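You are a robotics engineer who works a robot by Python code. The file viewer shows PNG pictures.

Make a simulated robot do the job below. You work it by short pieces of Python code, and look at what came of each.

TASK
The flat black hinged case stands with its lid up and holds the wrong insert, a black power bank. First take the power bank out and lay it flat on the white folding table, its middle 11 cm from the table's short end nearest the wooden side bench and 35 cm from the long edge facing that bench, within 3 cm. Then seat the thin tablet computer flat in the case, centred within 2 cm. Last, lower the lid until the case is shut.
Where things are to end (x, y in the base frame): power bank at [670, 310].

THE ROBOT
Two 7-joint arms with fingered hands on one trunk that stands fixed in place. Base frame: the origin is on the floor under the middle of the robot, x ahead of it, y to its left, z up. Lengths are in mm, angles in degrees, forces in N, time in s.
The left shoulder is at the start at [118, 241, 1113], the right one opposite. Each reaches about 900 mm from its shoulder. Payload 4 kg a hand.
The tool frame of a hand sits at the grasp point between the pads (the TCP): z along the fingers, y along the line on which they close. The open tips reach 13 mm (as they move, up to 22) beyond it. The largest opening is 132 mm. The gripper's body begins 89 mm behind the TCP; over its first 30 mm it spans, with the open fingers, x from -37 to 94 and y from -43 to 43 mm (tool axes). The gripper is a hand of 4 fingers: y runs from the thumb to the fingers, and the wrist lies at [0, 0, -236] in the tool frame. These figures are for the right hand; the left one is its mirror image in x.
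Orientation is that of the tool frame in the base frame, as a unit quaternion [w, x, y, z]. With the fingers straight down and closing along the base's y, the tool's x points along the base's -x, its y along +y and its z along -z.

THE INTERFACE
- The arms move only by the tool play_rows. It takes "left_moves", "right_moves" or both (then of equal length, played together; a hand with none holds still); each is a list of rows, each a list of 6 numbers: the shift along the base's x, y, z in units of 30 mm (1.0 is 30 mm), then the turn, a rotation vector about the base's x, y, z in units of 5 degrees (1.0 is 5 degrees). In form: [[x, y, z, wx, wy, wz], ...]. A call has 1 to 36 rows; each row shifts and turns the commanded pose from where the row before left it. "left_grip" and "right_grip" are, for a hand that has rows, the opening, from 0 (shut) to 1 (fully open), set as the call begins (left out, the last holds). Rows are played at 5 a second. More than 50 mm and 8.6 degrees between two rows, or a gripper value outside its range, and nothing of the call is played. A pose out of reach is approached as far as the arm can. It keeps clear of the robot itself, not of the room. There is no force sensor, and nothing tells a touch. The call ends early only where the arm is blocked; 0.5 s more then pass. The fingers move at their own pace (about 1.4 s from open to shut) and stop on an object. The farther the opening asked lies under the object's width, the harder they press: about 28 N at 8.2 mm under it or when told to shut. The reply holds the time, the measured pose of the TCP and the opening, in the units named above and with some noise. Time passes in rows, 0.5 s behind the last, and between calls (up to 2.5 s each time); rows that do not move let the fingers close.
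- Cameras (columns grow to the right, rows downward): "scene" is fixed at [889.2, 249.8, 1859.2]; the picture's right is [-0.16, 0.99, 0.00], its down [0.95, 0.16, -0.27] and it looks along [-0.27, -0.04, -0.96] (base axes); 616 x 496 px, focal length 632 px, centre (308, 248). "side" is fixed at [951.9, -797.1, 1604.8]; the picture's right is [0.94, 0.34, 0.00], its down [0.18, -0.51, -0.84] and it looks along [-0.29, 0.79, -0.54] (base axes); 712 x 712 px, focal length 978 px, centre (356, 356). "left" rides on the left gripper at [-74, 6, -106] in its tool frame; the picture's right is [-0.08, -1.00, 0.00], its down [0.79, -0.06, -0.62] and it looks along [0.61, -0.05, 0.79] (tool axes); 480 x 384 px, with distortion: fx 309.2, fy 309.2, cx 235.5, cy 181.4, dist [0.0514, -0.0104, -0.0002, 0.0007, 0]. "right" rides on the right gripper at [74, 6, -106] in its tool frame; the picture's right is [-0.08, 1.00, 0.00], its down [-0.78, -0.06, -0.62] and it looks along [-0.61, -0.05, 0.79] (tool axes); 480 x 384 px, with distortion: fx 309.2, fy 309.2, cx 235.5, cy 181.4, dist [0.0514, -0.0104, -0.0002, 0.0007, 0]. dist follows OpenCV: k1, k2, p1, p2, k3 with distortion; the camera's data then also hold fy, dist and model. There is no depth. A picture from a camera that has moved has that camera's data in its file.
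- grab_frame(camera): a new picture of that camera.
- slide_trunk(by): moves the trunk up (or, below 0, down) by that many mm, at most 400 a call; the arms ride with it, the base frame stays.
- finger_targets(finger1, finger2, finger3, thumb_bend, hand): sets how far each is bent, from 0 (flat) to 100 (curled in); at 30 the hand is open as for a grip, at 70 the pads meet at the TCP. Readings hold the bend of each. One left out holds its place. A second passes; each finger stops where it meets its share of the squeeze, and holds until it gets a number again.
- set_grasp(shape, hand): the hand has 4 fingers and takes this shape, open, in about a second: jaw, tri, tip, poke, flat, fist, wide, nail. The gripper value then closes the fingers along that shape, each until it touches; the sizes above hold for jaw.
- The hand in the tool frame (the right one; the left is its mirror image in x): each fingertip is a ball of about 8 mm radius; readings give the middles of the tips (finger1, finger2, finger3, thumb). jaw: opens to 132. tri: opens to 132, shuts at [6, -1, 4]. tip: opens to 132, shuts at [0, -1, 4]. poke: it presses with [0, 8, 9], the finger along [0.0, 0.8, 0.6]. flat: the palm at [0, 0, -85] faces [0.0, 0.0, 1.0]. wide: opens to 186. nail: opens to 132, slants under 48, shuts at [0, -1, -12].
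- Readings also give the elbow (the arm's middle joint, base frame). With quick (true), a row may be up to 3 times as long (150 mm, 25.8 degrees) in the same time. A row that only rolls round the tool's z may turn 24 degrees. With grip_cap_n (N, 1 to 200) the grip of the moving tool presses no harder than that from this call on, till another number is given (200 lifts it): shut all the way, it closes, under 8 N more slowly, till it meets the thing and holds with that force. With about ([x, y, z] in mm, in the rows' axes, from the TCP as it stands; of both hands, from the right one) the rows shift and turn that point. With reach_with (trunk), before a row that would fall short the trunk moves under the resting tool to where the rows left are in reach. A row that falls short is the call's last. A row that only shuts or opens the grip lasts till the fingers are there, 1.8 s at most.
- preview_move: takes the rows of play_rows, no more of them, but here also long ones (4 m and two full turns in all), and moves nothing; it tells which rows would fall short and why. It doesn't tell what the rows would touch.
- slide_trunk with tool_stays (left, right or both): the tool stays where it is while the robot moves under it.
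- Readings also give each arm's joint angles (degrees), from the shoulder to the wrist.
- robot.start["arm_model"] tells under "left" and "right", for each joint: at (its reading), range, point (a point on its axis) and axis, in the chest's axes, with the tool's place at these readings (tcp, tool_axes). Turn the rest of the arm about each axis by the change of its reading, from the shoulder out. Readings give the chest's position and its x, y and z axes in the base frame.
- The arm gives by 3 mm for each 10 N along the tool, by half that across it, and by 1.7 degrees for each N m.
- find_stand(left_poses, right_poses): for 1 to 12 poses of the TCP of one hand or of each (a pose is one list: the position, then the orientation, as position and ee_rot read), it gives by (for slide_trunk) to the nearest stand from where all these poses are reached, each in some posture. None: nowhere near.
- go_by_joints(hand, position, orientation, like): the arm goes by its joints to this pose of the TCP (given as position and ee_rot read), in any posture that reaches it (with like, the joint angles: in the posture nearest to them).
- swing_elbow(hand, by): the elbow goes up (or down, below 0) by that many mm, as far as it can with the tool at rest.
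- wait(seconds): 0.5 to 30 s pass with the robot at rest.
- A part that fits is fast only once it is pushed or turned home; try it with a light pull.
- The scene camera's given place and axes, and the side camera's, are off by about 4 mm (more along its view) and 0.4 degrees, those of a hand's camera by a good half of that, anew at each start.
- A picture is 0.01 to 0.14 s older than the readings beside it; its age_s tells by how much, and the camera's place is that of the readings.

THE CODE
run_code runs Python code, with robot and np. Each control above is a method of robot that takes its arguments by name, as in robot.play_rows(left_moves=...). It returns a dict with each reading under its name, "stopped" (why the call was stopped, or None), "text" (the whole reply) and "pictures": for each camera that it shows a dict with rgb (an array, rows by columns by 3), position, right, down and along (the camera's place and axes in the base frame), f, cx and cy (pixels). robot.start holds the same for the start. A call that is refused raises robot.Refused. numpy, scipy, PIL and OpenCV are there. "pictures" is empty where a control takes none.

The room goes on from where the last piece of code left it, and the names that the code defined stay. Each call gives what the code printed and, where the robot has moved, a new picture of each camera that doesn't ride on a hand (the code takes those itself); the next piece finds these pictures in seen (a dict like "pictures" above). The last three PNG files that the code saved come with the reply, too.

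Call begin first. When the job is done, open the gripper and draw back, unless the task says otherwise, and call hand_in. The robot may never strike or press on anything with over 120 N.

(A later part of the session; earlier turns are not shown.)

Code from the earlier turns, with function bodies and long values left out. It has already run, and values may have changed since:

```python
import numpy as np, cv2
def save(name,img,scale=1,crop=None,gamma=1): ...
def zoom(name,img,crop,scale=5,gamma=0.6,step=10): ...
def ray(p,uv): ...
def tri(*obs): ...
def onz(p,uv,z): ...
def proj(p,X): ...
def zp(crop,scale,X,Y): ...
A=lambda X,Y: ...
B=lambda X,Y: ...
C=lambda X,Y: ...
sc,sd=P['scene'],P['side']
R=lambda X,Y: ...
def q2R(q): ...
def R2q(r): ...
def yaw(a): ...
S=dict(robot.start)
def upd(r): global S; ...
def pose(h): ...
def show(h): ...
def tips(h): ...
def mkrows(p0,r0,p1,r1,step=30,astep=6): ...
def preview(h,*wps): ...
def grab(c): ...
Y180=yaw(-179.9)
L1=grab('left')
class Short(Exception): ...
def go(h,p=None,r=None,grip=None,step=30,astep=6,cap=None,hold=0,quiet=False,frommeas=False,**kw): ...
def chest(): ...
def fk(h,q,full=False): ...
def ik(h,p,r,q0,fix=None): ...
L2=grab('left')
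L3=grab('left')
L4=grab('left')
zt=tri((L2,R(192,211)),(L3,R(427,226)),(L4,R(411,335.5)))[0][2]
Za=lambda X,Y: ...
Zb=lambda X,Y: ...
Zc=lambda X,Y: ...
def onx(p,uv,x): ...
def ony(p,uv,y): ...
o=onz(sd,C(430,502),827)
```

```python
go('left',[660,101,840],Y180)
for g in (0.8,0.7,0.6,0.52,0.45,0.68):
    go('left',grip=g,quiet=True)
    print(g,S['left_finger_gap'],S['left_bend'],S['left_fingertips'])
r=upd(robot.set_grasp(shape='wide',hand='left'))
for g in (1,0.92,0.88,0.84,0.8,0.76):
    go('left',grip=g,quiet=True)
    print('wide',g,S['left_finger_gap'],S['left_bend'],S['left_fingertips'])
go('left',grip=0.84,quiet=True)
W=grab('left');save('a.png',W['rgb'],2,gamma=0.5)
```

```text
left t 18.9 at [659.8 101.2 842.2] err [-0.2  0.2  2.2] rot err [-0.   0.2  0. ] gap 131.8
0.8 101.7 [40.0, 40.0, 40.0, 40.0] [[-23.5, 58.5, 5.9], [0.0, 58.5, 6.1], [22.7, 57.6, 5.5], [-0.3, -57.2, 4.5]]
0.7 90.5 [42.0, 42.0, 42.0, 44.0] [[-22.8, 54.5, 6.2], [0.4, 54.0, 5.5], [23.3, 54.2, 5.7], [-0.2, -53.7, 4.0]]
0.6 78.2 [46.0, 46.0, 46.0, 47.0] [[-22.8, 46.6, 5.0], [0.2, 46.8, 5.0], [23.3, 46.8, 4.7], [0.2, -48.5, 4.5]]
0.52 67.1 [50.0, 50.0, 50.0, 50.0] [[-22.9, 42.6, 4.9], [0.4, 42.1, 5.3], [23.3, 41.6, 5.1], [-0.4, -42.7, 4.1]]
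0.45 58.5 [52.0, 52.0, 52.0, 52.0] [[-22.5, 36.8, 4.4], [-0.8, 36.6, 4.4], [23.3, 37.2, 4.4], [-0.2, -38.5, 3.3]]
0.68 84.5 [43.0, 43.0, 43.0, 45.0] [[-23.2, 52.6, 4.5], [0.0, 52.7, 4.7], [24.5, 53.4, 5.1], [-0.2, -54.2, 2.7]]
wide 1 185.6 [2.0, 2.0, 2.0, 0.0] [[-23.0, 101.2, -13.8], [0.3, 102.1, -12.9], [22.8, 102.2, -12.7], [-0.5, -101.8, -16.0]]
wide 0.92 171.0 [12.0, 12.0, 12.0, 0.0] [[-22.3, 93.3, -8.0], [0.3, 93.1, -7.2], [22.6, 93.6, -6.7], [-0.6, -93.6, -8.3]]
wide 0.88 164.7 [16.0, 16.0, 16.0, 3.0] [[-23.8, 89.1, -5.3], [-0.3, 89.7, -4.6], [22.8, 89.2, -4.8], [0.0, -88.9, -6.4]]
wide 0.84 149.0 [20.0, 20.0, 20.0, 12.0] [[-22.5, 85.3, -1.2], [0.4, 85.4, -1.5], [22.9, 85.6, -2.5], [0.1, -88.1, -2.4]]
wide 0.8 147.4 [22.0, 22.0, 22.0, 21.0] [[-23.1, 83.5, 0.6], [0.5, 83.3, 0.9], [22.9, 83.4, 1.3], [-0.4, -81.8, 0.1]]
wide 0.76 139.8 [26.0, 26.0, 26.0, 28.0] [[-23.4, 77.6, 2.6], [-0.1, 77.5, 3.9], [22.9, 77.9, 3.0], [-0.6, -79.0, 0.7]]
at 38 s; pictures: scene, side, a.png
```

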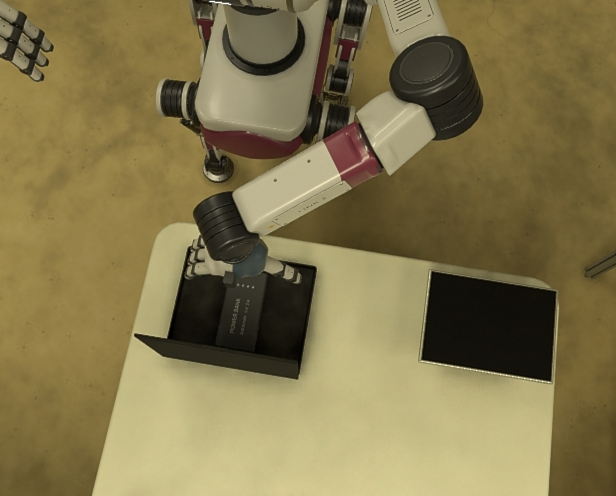

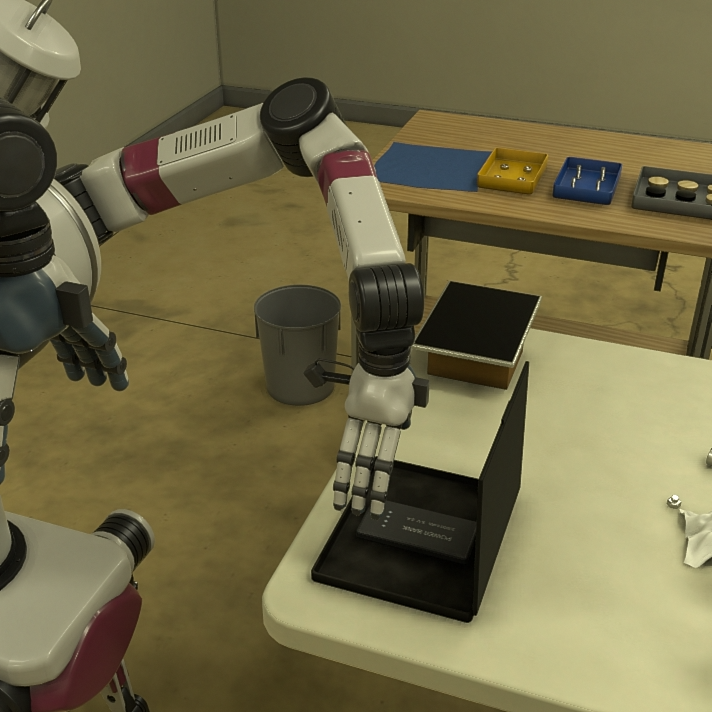

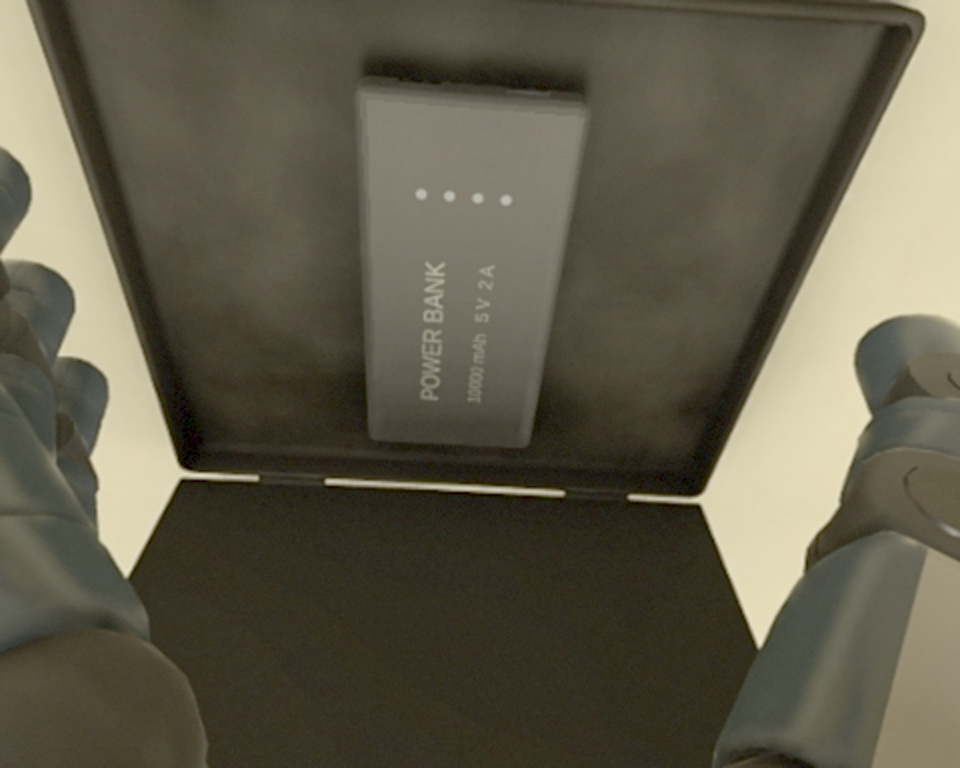

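```python
r=upd(robot.set_grasp(shape='jaw',hand='left'))
Y180=yaw(-179.99)
go('left',[708,101,820],Y180,grip=0.7,hold=3)
go('left',[708,101,775],Y180,step=12,hold=2)
W=grab('left');save('a.png',W['rgb'],2,gamma=0.5)
print(tips('left'))
s=grab('side');zoom('b.png',s['rgb'],(300,400,550,630),4)
```

```text
left t 40.1 at [705.9 101.5 820.8] err [-2.1  0.5  0.8] rot err [0.1 0.1 0.1] gap 91.2
left t 41.4 at [707.7 101.9 776.8] err [-0.3  0.9  1.8] rot err [0.1 0.1 0.1] gap 92.6
[[684.8  48.1 772.1]
 [707.8  47.6 770.4]
 [730.8  48.  770.4]
 [707.8 157.5 772.7]]
at 41 s; pictures: scene, side, a.png, b.png
```

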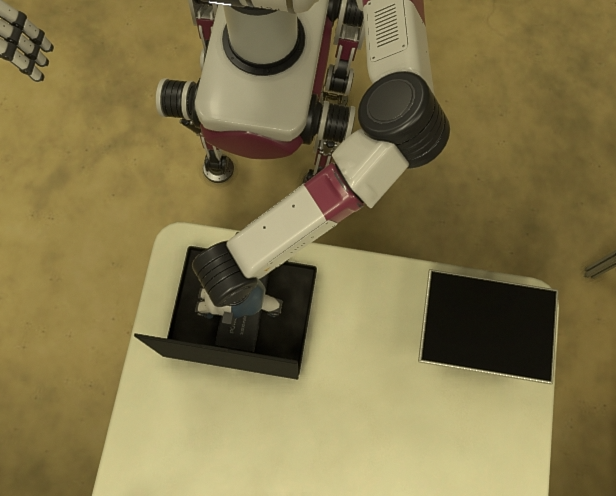

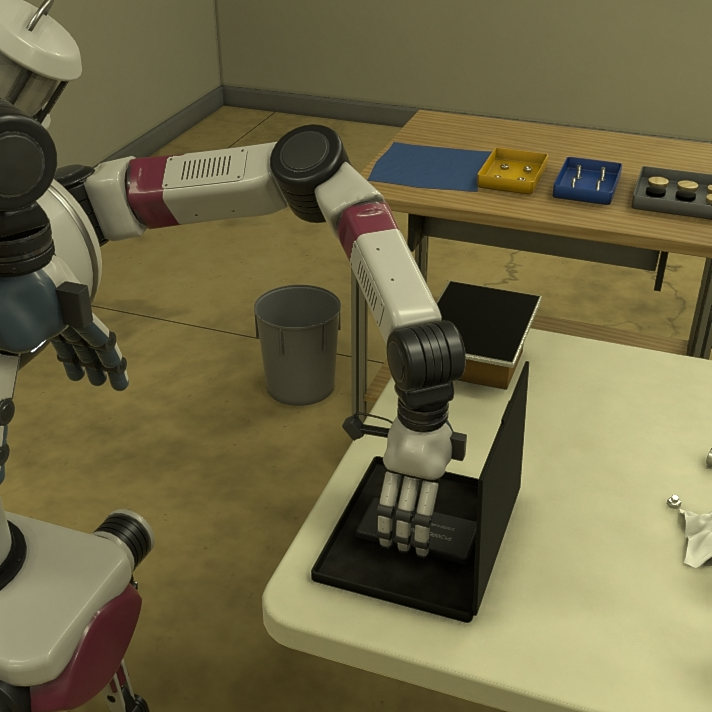

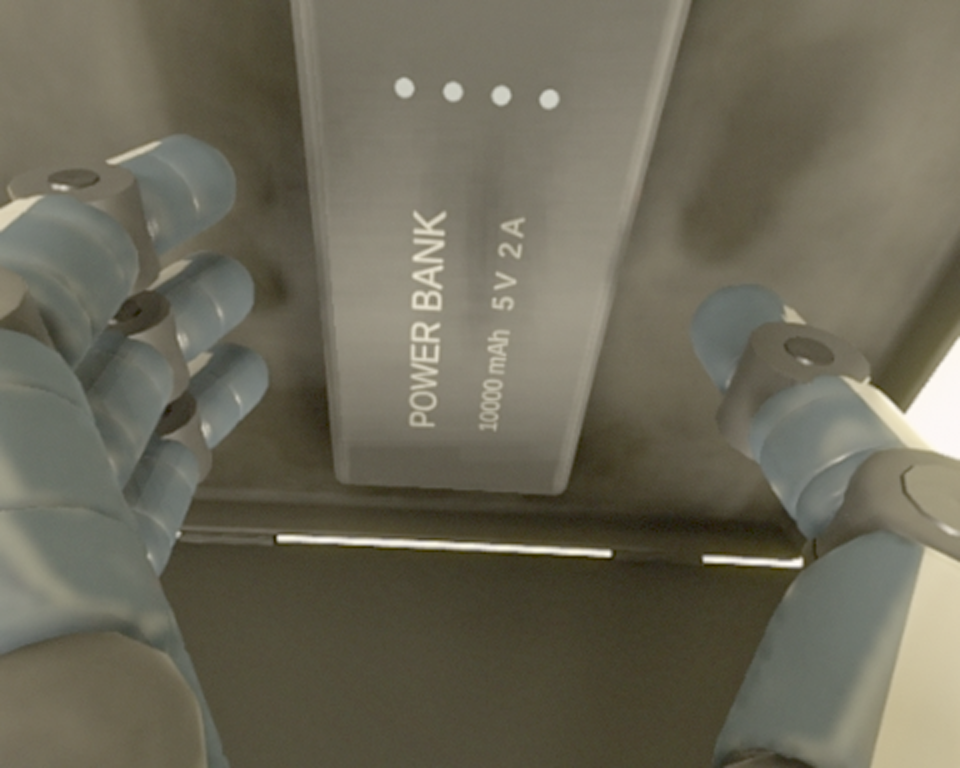

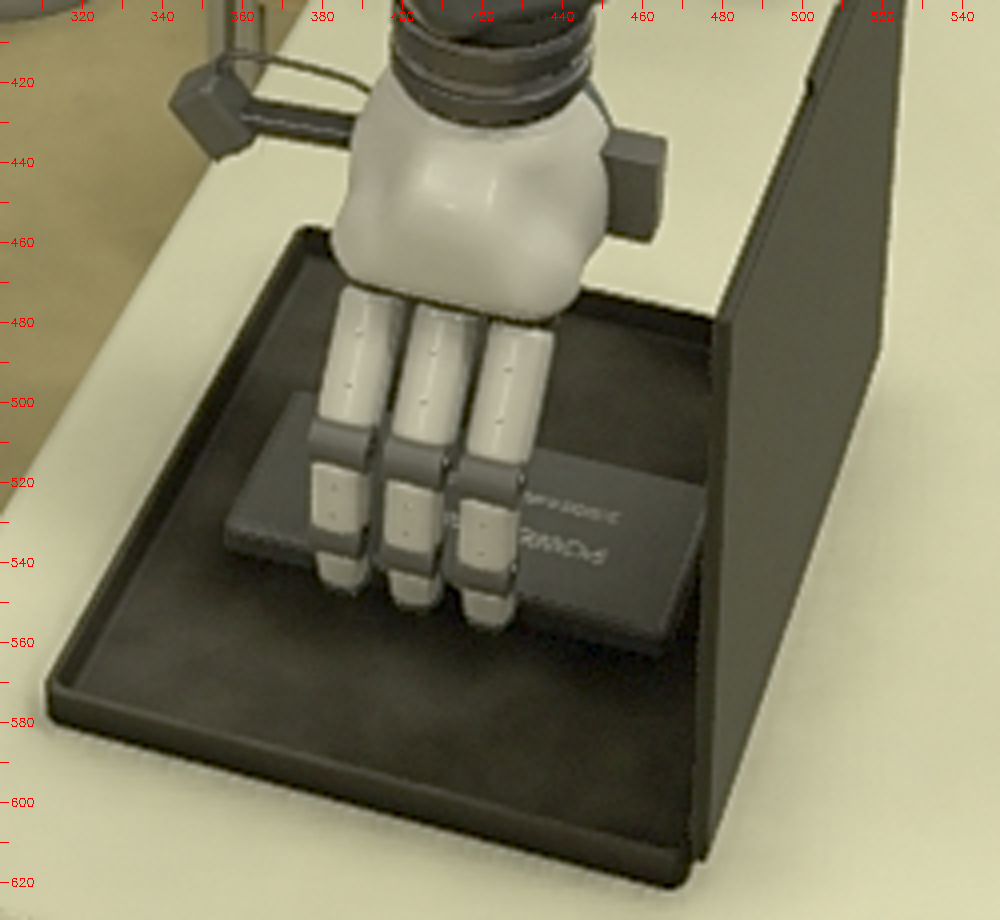

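```python
print('led1',tri((L2,R(192,211)),(L3,R(427,226)),(L4,R(411,335.5)),(W,R(404,87.5))))
print('led4',tri((L2,R(258,216)),(L3,R(490,230)),(L4,R(492.5,340.5)),(W,R(549,99))))
go('left',[708,100,765],Y180,step=6,hold=2)
for z in (761,759,757.5,756):
    go('left',[708,100,z],Y180,step=4,hold=2); print(S['left_bend'],tips('left')[:,2],S['left_fingertips'])
W2=grab('left');save('a.png',W2['rgb'],2,gamma=0.6)
```

```text
led1 (array([667.5,  85.1, 756.9]), array([0.3, 1. , 0.9, 0.6]))
led4 (array([667.4, 112.6, 756.7]), array([0.3, 0.9, 0.9, 0.6]))
left t 42.5 at [708.4 101.3 767.6] err [0.4 1.3 2.6] rot err [0.1 0.  0.1] gap 92.6
left t 43.3 at [708.  101.  762.2] err [0.  1.  1.2] rot err [0.1 0.  0.1] gap 92.6
[42.0, 42.0, 42.0, 43.0] [757.5 755.8 755.9 758.1] [[-23.0, 53.8, 4.6], [0.0, 54.3, 6.3], [23.0, 54.0, 6.2], [0.2, -55.6, 4.2]]
left t 44.0 at [709.5 101.3 760.7] err [1.5 1.3 1.7] rot err [-0.   0.2 -0.1] gap 92.6
[42.0, 42.0, 42.0, 43.0] [756.2 754.4 754.4 756.5] [[-23.0, 53.8, 4.6], [0.0, 54.3, 6.3], [23.0, 54.0, 6.2], [0.2, -55.6, 4.2]]
left t 44.7 at [706.2 101.9 758.4] err [-1.8  1.9  0.9] rot err [-0.   0.1 -0. ] gap 92.6
[42.0, 42.0, 42.0, 43.0] [753.8 752.1 752.2 754.2] [[-23.0, 53.8, 4.6], [0.0, 54.3, 6.3], [23.0, 54.0, 6.2], [0.2, -55.6, 4.2]]
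left t 45.4 at [708.4 100.5 758.8] err [0.4 0.5 2.8] rot err [-0.1 -0.  -0. ] gap 92.9
[42.0, 42.0, 42.0, 43.0] [754.3 752.6 752.7 754.5] [[-23.0, 53.8, 4.6], [0.0, 54.3, 6.3], [23.0, 54.0, 6.2], [0.2, -55.6, 4.2]]
at 45 s; pictures: scene, side, a.png
```

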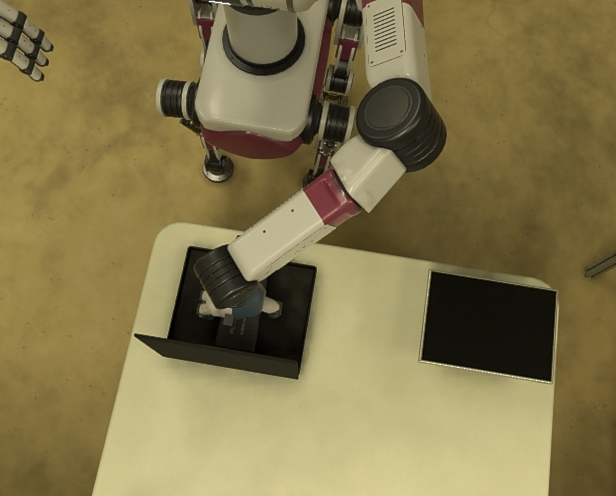

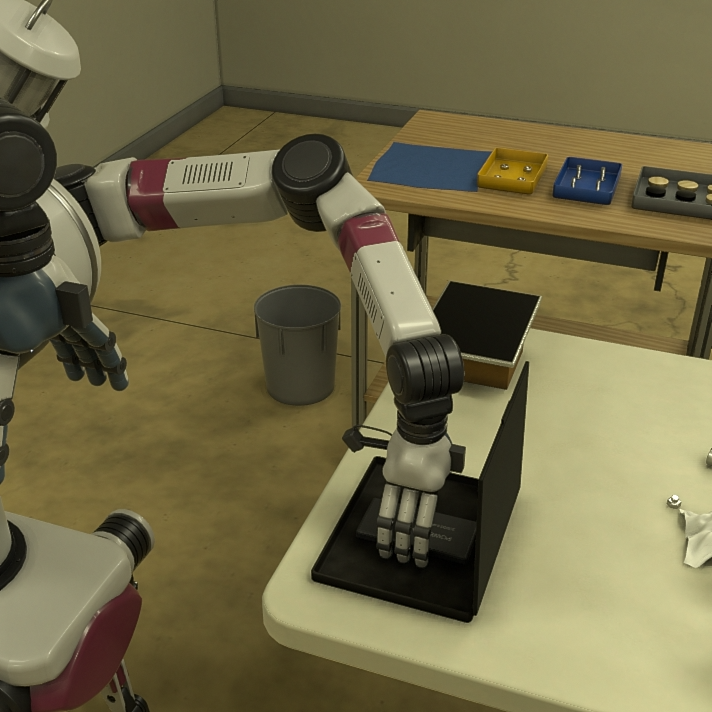

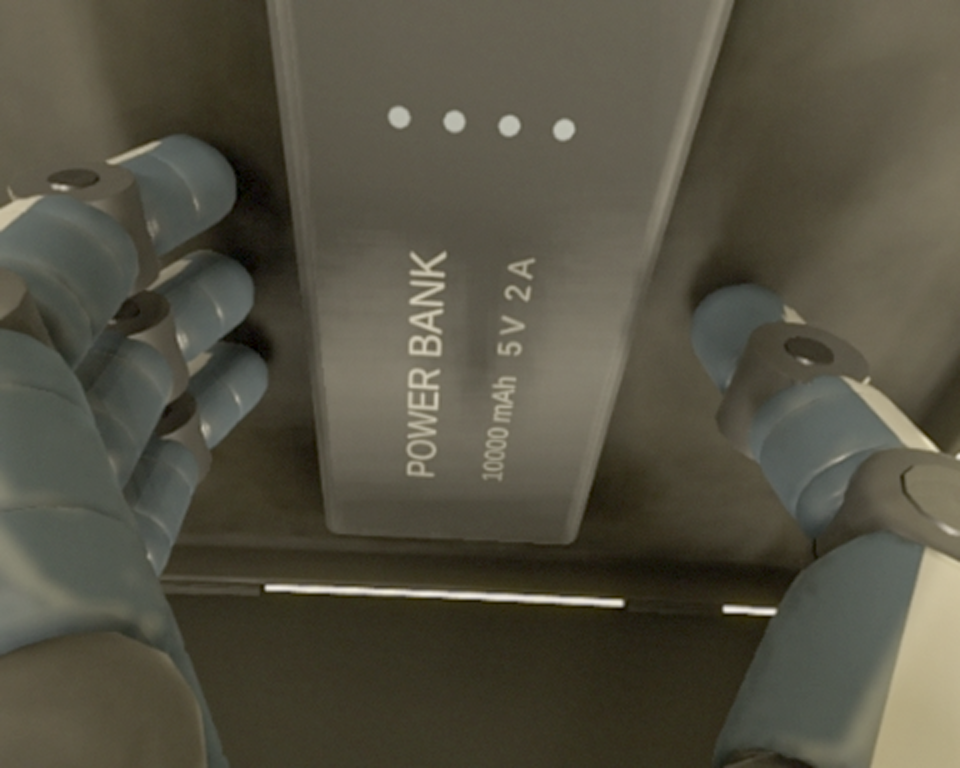

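```python
go('left',[708,100,756.5],Y180,step=4)
go('left',grip=0.0,cap=25,hold=4)
show('left')
go('left',[706,100,790],Y180,step=6,hold=2)
show('left')
W3=grab('left');save('a.png',W3['rgb'],2,gamma=0.6)
s=grab('side');zoom('b.png',s['rgb'],(300,400,550,630),4)
```

```text
left t 45.9 at [708.3 100.5 758.6] err [0.3 0.5 2.1] rot err [-0.1  0.1 -0. ] gap 92.5
left t 48.5 at [708.4 100.3 758.7] err [0.4 0.3 2.2] rot err [-0.1  0.1 -0. ] gap 63.6
left t 48.5 pos [708.4 100.3 758.7] q [0.001, 1.0, 0.0, -0.001] gap 63.6 bend [52.0, 52.0, 52.0, 50.0] 
  tips [[-23.0, 37.8, 5.2], [0.2, 38.0, 4.8], [23.2, 37.7, 5.6], [0.5, -43.9, 2.8]] 
  j [128.8, 15.5, 57.6, 73.1, -68.1, -66.9, -40.5] elbow [494.8, 309.6, 1109.5] chest [144.4, -0.4, 1058.9]
left t 50.2 at [705.4 100.6 791.5] err [-0.6  0.6  1.5] rot err [-0.   0.2 -0. ] gap 63.6
left t 50.2 pos [705.4 100.6 791.5] q [0.0, 1.0, 0.0, -0.002] gap 63.6 bend [52.0, 52.0, 52.0, 50.0] 
  tips [[-23.0, 37.8, 5.2], [0.2, 38.0, 4.8], [23.2, 37.7, 5.6], [0.5, -43.9, 2.8]] 
  j [132.3, 16.1, 58.1, 74.4, -66.1, -69.4, -40.6] elbow [489.2, 313.4, 1126.1] chest [144.6, -0.4, 1058.9]
at 50 s; pictures: scene, side, a.png, b.png
```

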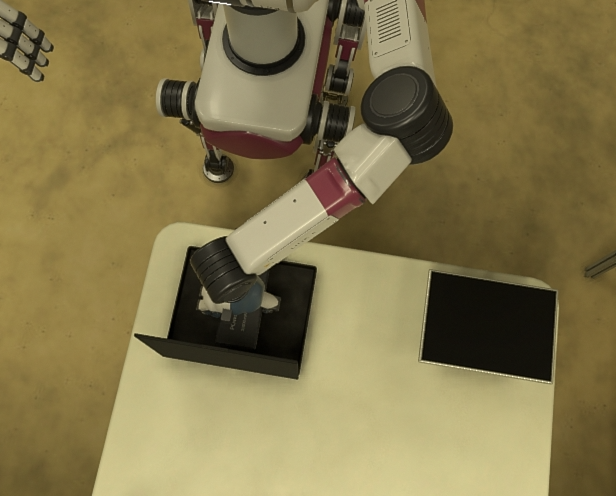

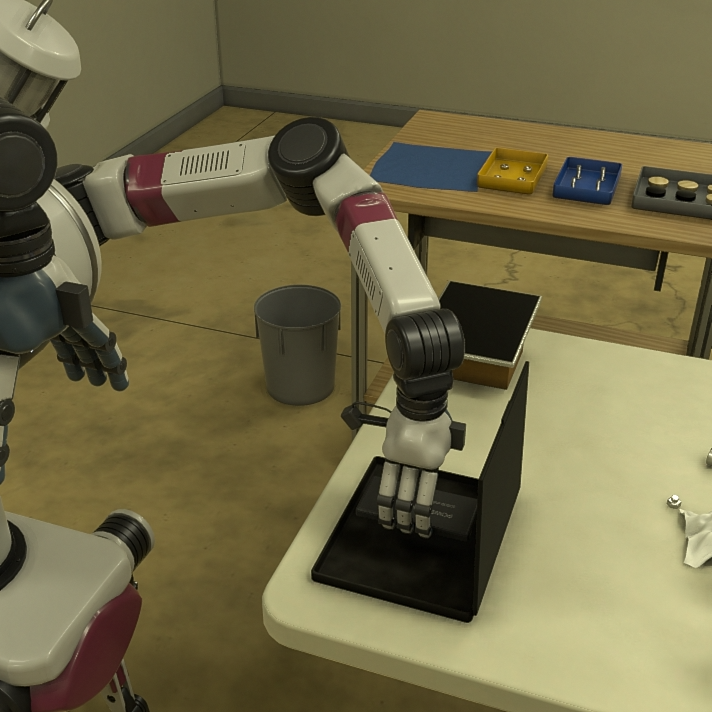

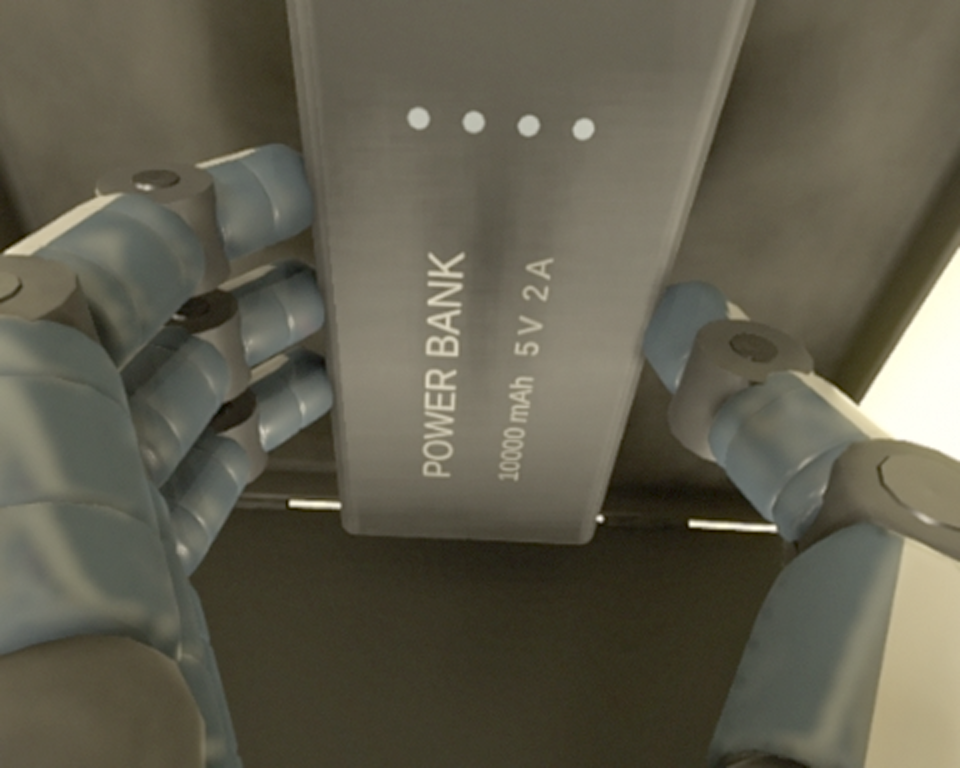

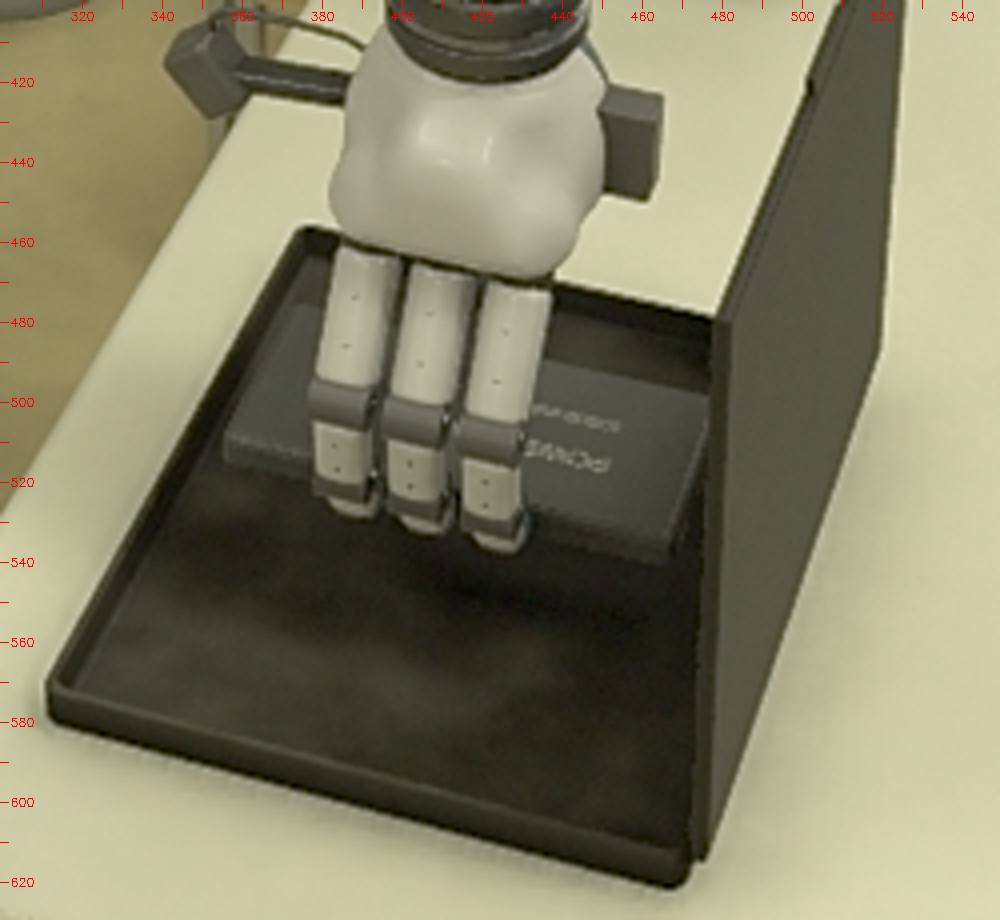

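```python
preview('left',([680,100,805],Y180),([670,307,805],Y180),([670,307,752],Y180))
go('left',[680,100,805],Y180,step=12)
go('left',[670,307,805],Y180,step=20)
go('left',[670,307,765],Y180,step=8,hold=2)
for z in (759,756,754,752.5):
    go('left',[670,307,z],Y180,step=3,hold=2); print(S['left_bend'],tips('left')[:,2],S['left_fingertips'])
W3=grab('left');save('a.png',W3['rgb'],2,gamma=0.8)
s=grab('side');zoom('b.png',s['rgb'],(330,300,530,500),4)
```

```text
every row is in reach
left fingertips at the last pose, as now bent (base frame): [[648.0, 269.0, 748.0], [671.0, 269.0, 748.0], [694.0, 269.0, 748.0], [671.0, 351.0, 750.0]]
left t 51.2 at [681.7 100.7 806.5] err [1.7 0.7 1.5] rot err [-0.   0.1 -0. ] gap 63.6
left t 54.5 at [671.4 306.3 808. ] err [ 1.4 -0.7  3. ] rot err [-0.   0.2 -0. ] gap 63.6
left t 56.0 at [672.  306.9 766.6] err [ 2.  -0.1  1.6] rot err [-0.   0.2 -0. ] gap 63.6
left t 56.9 at [669.9 306.5 760.6] err [-0.1 -0.5  1.6] rot err [-0.   0.2 -0. ] gap 63.6
[52.0, 52.0, 52.0, 50.0] [755.5 755.8 754.9 757.8] [[-23.0, 37.8, 5.2], [0.2, 38.0, 4.8], [23.2, 37.7, 5.6], [0.5, -43.9, 2.8]]
left t 57.6 at [671.  305.5 756.9] err [ 1.  -1.5  0.9] rot err [-0.   0.2 -0. ] gap 63.6
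[52.0, 52.0, 52.0, 50.0] [751.8 752.1 751.2 754.1] [[-23.0, 37.8, 5.2], [0.2, 38.0, 4.8], [23.2, 37.7, 5.6], [0.5, -43.9, 2.8]]
left t 58.3 at [670.6 305.7 756. ] err [ 0.6 -1.3  2. ] rot err [-0.   0.2 -0. ] gap 63.6
[52.0, 52.0, 52.0, 50.0] [750.9 751.2 750.3 753.2] [[-23.0, 37.8, 5.2], [0.2, 38.0, 4.8], [23.2, 37.7, 5.6], [0.5, -43.9, 2.8]]
left t 59.0 at [670.5 306.3 755.7] err [ 0.5 -0.7  3.2] rot err [-0.   0.2 -0. ] gap 63.6
[52.0, 52.0, 52.0, 50.0] [750.6 750.9 750.  752.9] [[-23.0, 37.8, 5.2], [0.2, 38.0, 4.8], [23.2, 37.7, 5.6], [0.5, -43.9, 2.8]]
at 59 s; pictures: scene, side, a.png, b.png
```

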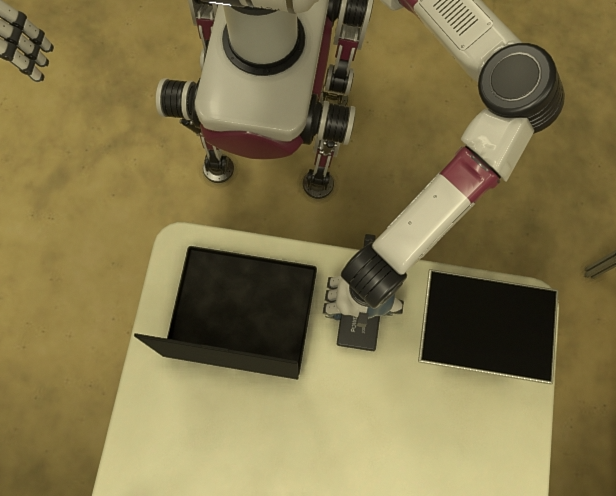

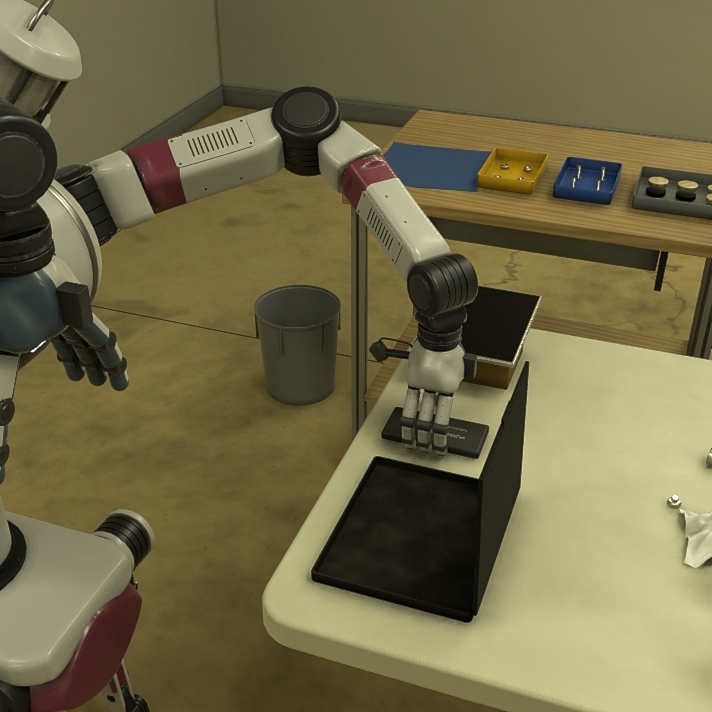

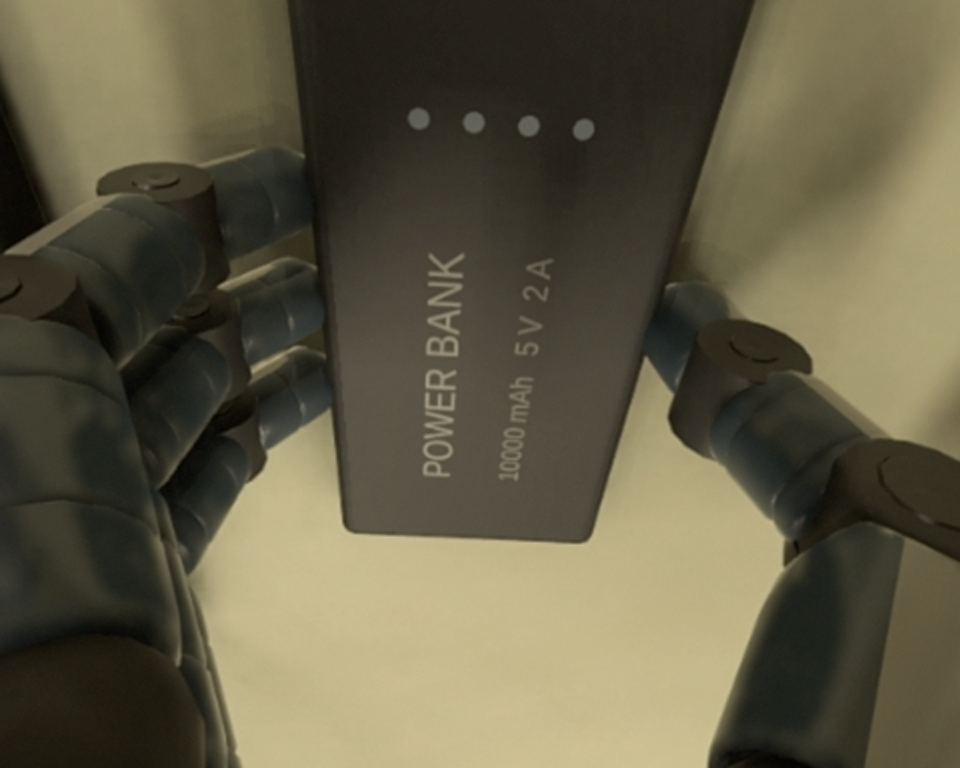

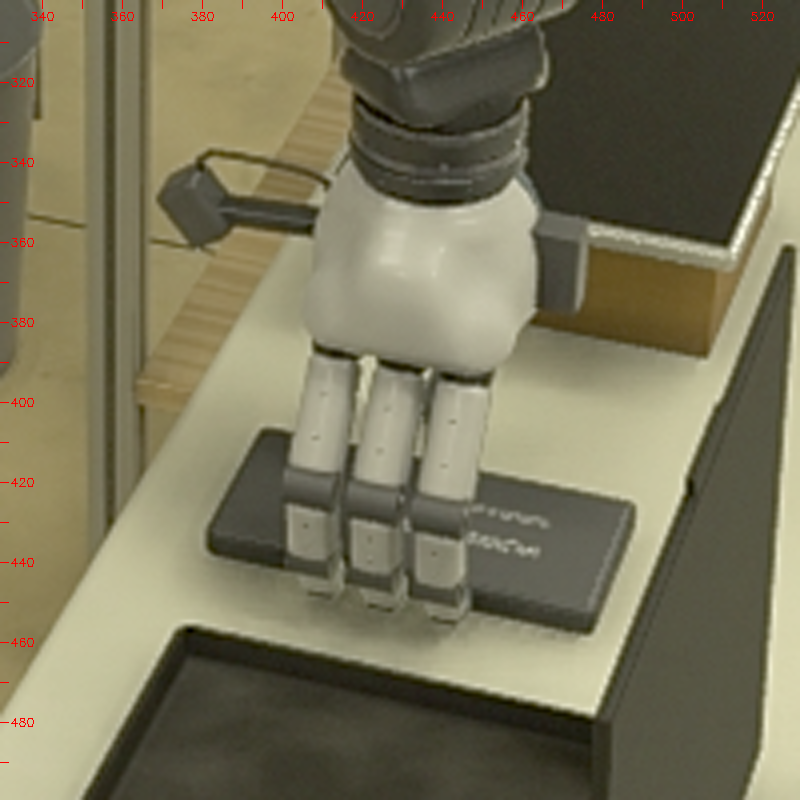

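```python
go('left',[670,307,754],Y180,step=3)
go('left',grip=0.68,hold=3)
go('left',[670,307,800],Y180,step=10)
go('left',[640,307,900],Y180,step=25)
W4=grab('left');save('a.png',W4['rgb'],2,gamma=0.8)
preview('left',([660,420,920],yaw(-90)),([680,516,900],yaw(-90)),([680,516,815],yaw(-90)),([680,516,880],yaw(-90)),([680,101,880],yaw(-90)),([707,101,745],yaw(-90)))
preview('left',([660,420,920],yaw(-270)),([680,516,900],yaw(90)),([680,516,815],yaw(90)),([680,516,880],yaw(90)),([680,101,880],yaw(90)),([707,101,745],yaw(90)))
```

```text
left t 59.4 at [671.8 306.7 755.7] err [ 1.8 -0.3  1.7] rot err [-0.   0.2 -0. ] gap 63.6
left t 65.2 at [671.2 306.9 756.4] err [ 1.2 -0.1  2.4] rot err [-0.   0.2 -0. ] gap 85.1
left t 66.7 at [670.2 307.9 801.4] err [0.2 0.9 1.4] rot err [-0.   0.2 -0. ] gap 85.1
left t 68.2 at [639.4 307.  903.9] err [-0.6  0.   3.9] rot err [-0.1  0.1 -0. ] gap 85.1
every row is in reach
left fingertips at the last pose, as now bent (base frame): [[761.0, 78.0, 738.0], [760.0, 101.0, 738.0], [760.0, 124.0, 738.0], [653.0, 101.0, 740.0]]
left hand would fall short: row 5, 6, 7 (row 5: joint 7 at its end (1 is at the shoulder); short by 8.0 mm and 0.0 degrees; another posture of the arm reaches the last pose; with reach_with the robot looks for a place from which the rows are in reach)
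left fingertips at the last pose, as now bent (base frame): [[655.0, 124.0, 738.0], [656.0, 101.0, 738.0], [656.0, 78.0, 738.0], [763.0, 101.0, 740.0]]
at 68 s; pictures: scene, side, a.png
```

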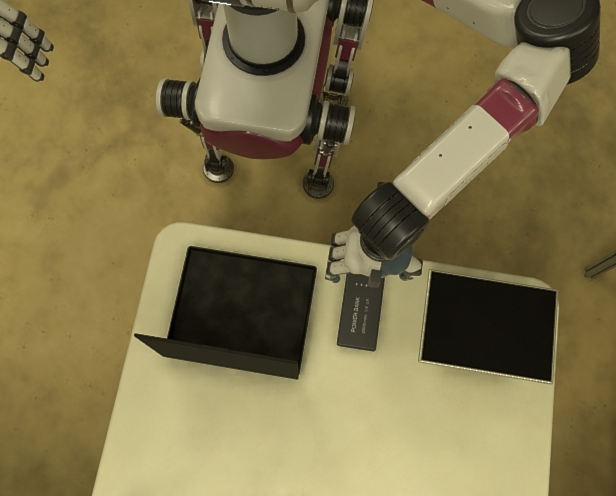

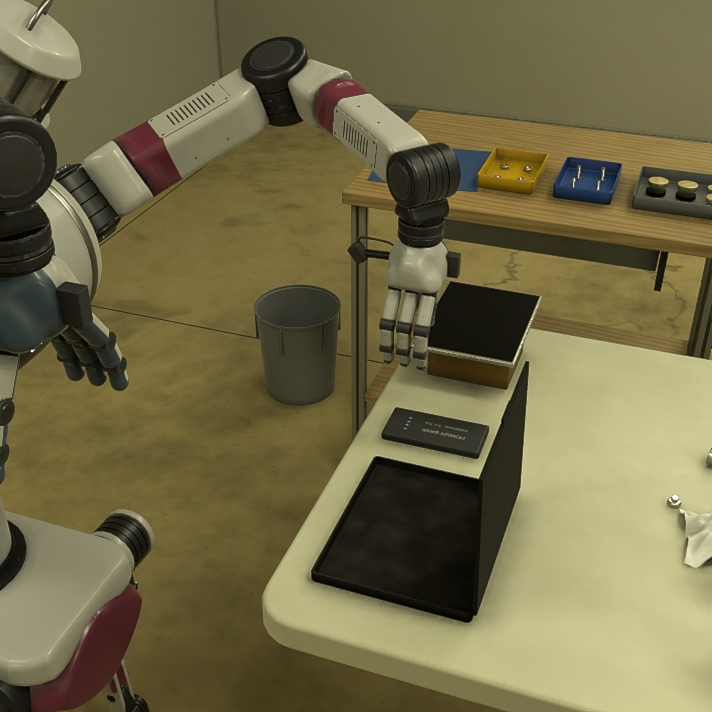

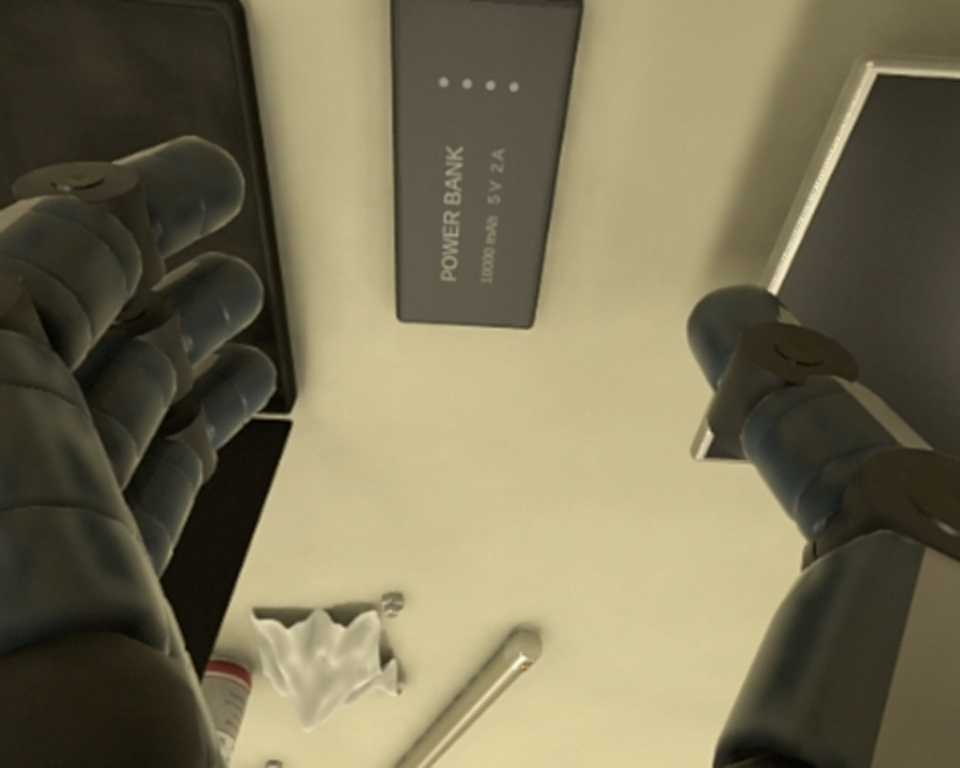

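```python
a=onz(W4,R(443.5,82),754);b=onz(W4,R(514,87),754);print('leds',a,b,'-> centre',(a+b)/2+[41,1.6,0])
Ym=yaw(-90)
go('left',[660,420,920],Ym)
r=upd(robot.set_grasp(shape='wide',hand='left'))
go('left',grip=0.85,hold=3);show('left')
T1=grab('left');save('a.png',T1['rgb'],2,gamma=0.7)
s=grab('side');zoom('b.png',s['rgb'],(380,180,560,400),5,gamma=0.7)
```

```text
leds [627.5 295.9 754. ] [627.2 323.1 754. ] -> centre [668.35 311.1  754.  ]
left t 71.7 at [659.3 420.6 921.8] err [-0.7  0.6  1.8] rot err [-0.3  0.2 -0.2] gap 85.1
left t 74.4 at [659.1 420.5 922.1] err [-0.9  0.5  2.1] rot err [-0.3  0.2 -0.3] gap 157.3
left t 74.4 pos [659.1 420.5 922.1] q [0.001, 0.709, 0.705, -0.003] gap 157.3 bend [18.0, 19.0, 19.0, 11.0] 
  tips [[-22.4, 86.7, -3.4], [-0.2, 85.2, -3.9], [22.8, 85.8, -2.7], [0.3, -87.7, -3.9]] 
  j [157.8, 50.9, 43.3, 81.5, -63.2, -82.6, 18.0] elbow [354.3, 496.7, 1184.4] chest [146.3, 0.1, 1058.4]
at 74 s; pictures: scene, side, a.png, b.png
```

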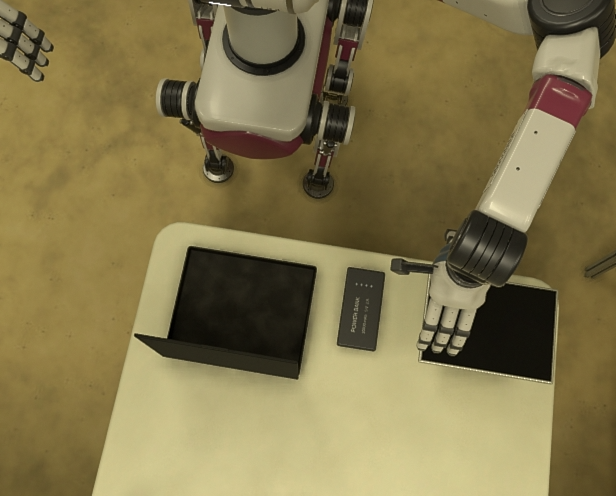

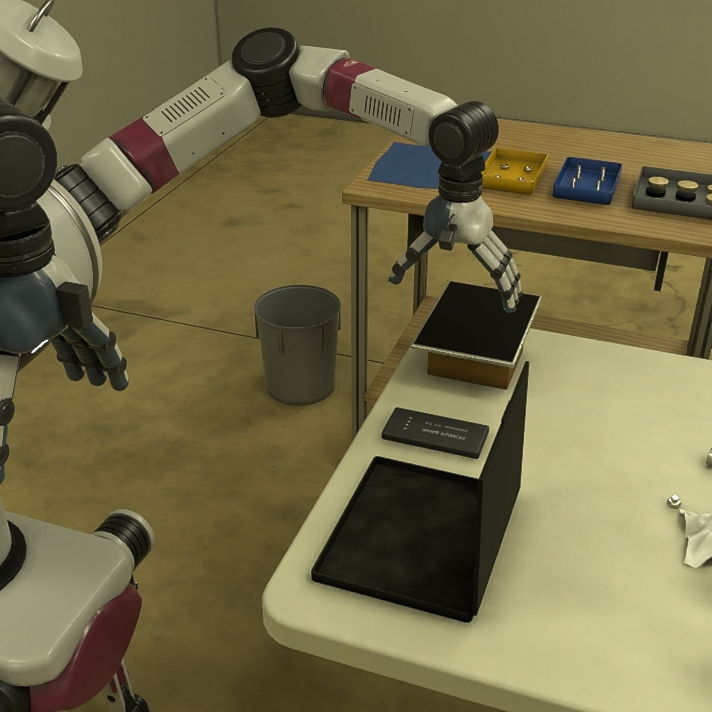

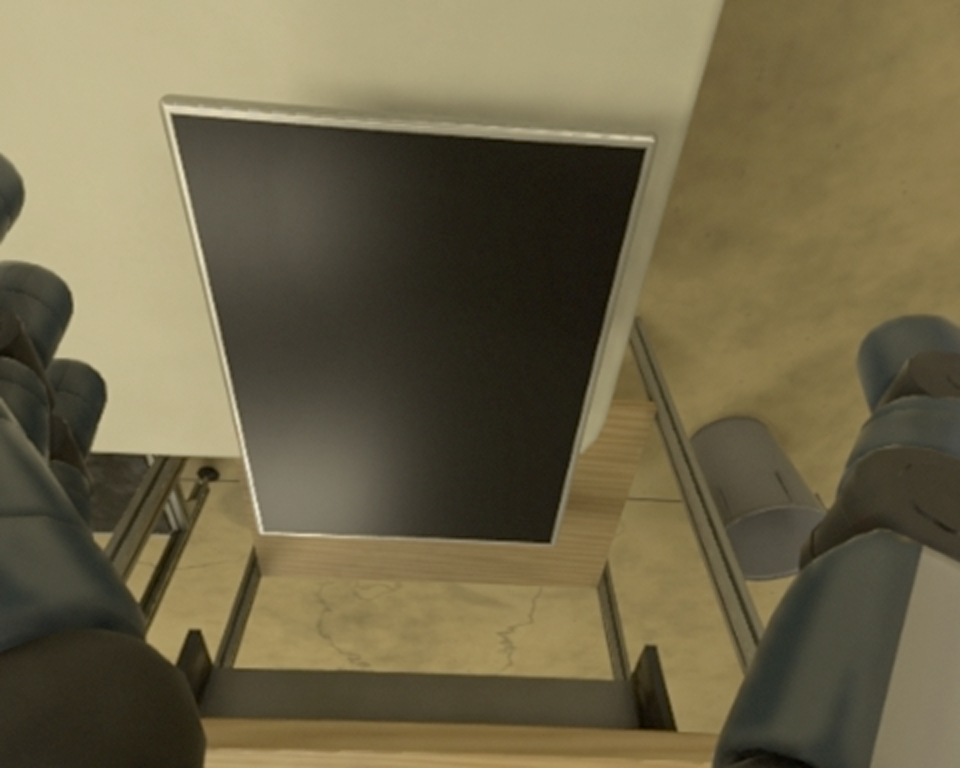

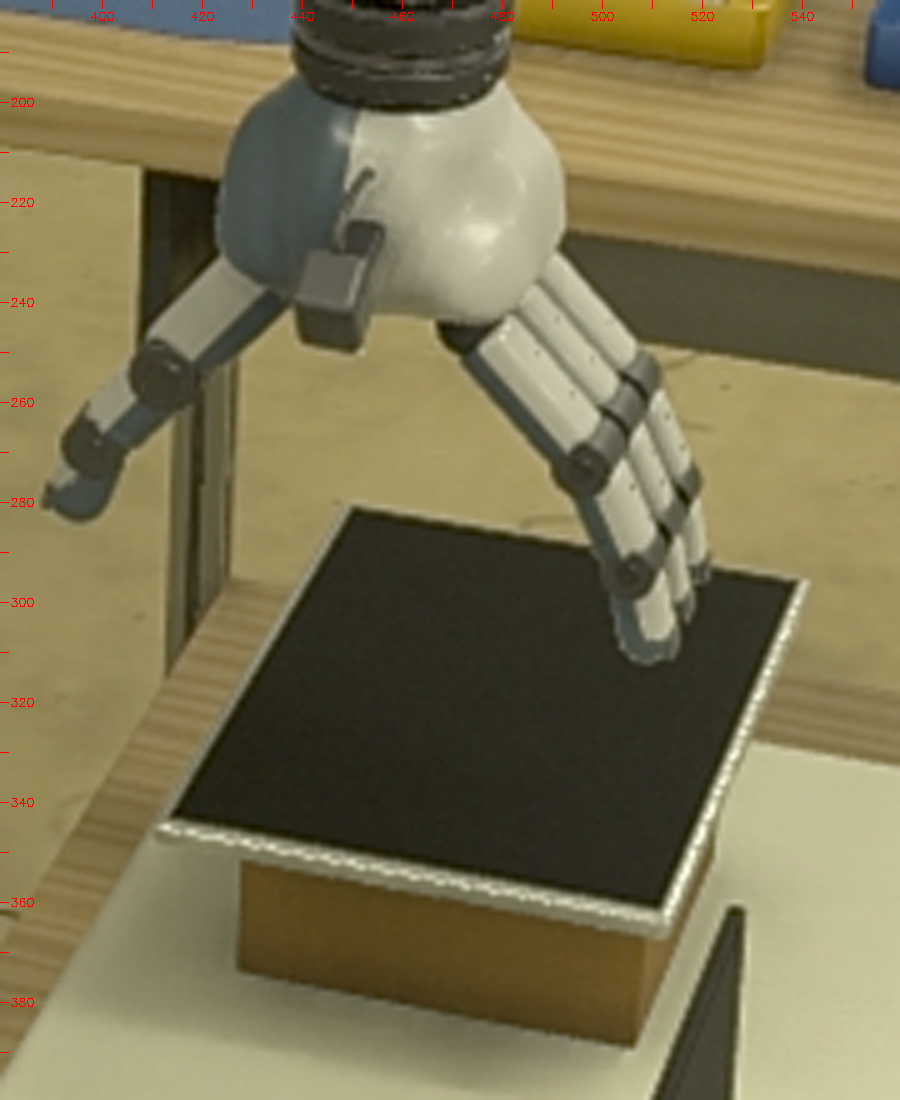

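```python
Z=lambda X,Y: zp((380,180),5,X,Y)
print('thumb',ony(s,Z(158,376),410),ony(s,Z(87,447),411),ony(s,Z(80,490),420.5))
print('finger',ony(s,Z(580,468),388),ony(s,Z(630,577),389),ony(s,Z(647,632),398))
print(tips('left'),[proj(s,t) for t in tips('left')],Z(80,490),Z(647,632))
# screen (black) corners from two hand views
for u1,u2 in [((138,20),(172,114)),((518,55),(646,150)),((478,424),(552,542)),((231,412),(264,531))]:
    print(tri((L1,R(*u1)),(T1,R(*u2))))
for z in (824,826): print([onz(T1,R(*u),z) for u in [(161,103),(656,143),(557,545),(258,534)]])
zoom('a.png',T1['rgb'],(60,30,130,90),12,gamma=0.8)
zoom('b.png',T1['rgb'],(280,50,350,110),12,gamma=0.8)
```

```text
thumb [600.8 410.  975.6] [579.8 411.  948.6] [575.1 420.5 929. ]
finger [728.3 388.  979.6] [744.6 389.  948. ] [749.3 398.  926.6]
[[745.7 397.6 925.4]
 [744.3 419.8 925.8]
 [745.  442.8 924.4]
 [571.4 421.3 926.2]] [array([506.25268477, 306.45513233]), array([508.69564124, 298.76483074]), array([512.52671093, 292.35344985]), array([393.2077274 , 278.61327071])] (395.5, 277.5) (508.9, 305.9)
(array([754.2, 411.4, 825. ]), array([0.1, 0.1]))
(array([603.5, 411.2, 824.4]), array([0.1, 0.1]))
(array([602.5, 619.9, 824.7]), array([0.1, 0.1]))
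(array([754.5, 623.7, 822.5]), array([0., 0.]))
[array([757.1, 408.6, 824. ]), array([600.7, 409. , 824. ]), array([599.1, 623.1, 824. ]), array([757.2, 624.4, 824. ])]
[array([756.2, 408. , 826. ]), array([601.4, 408.4, 826. ]), array([599.8, 620.3, 826. ]), array([756.3, 621.6, 826. ])]
at 74 s; pictures: a.png, b.png
```

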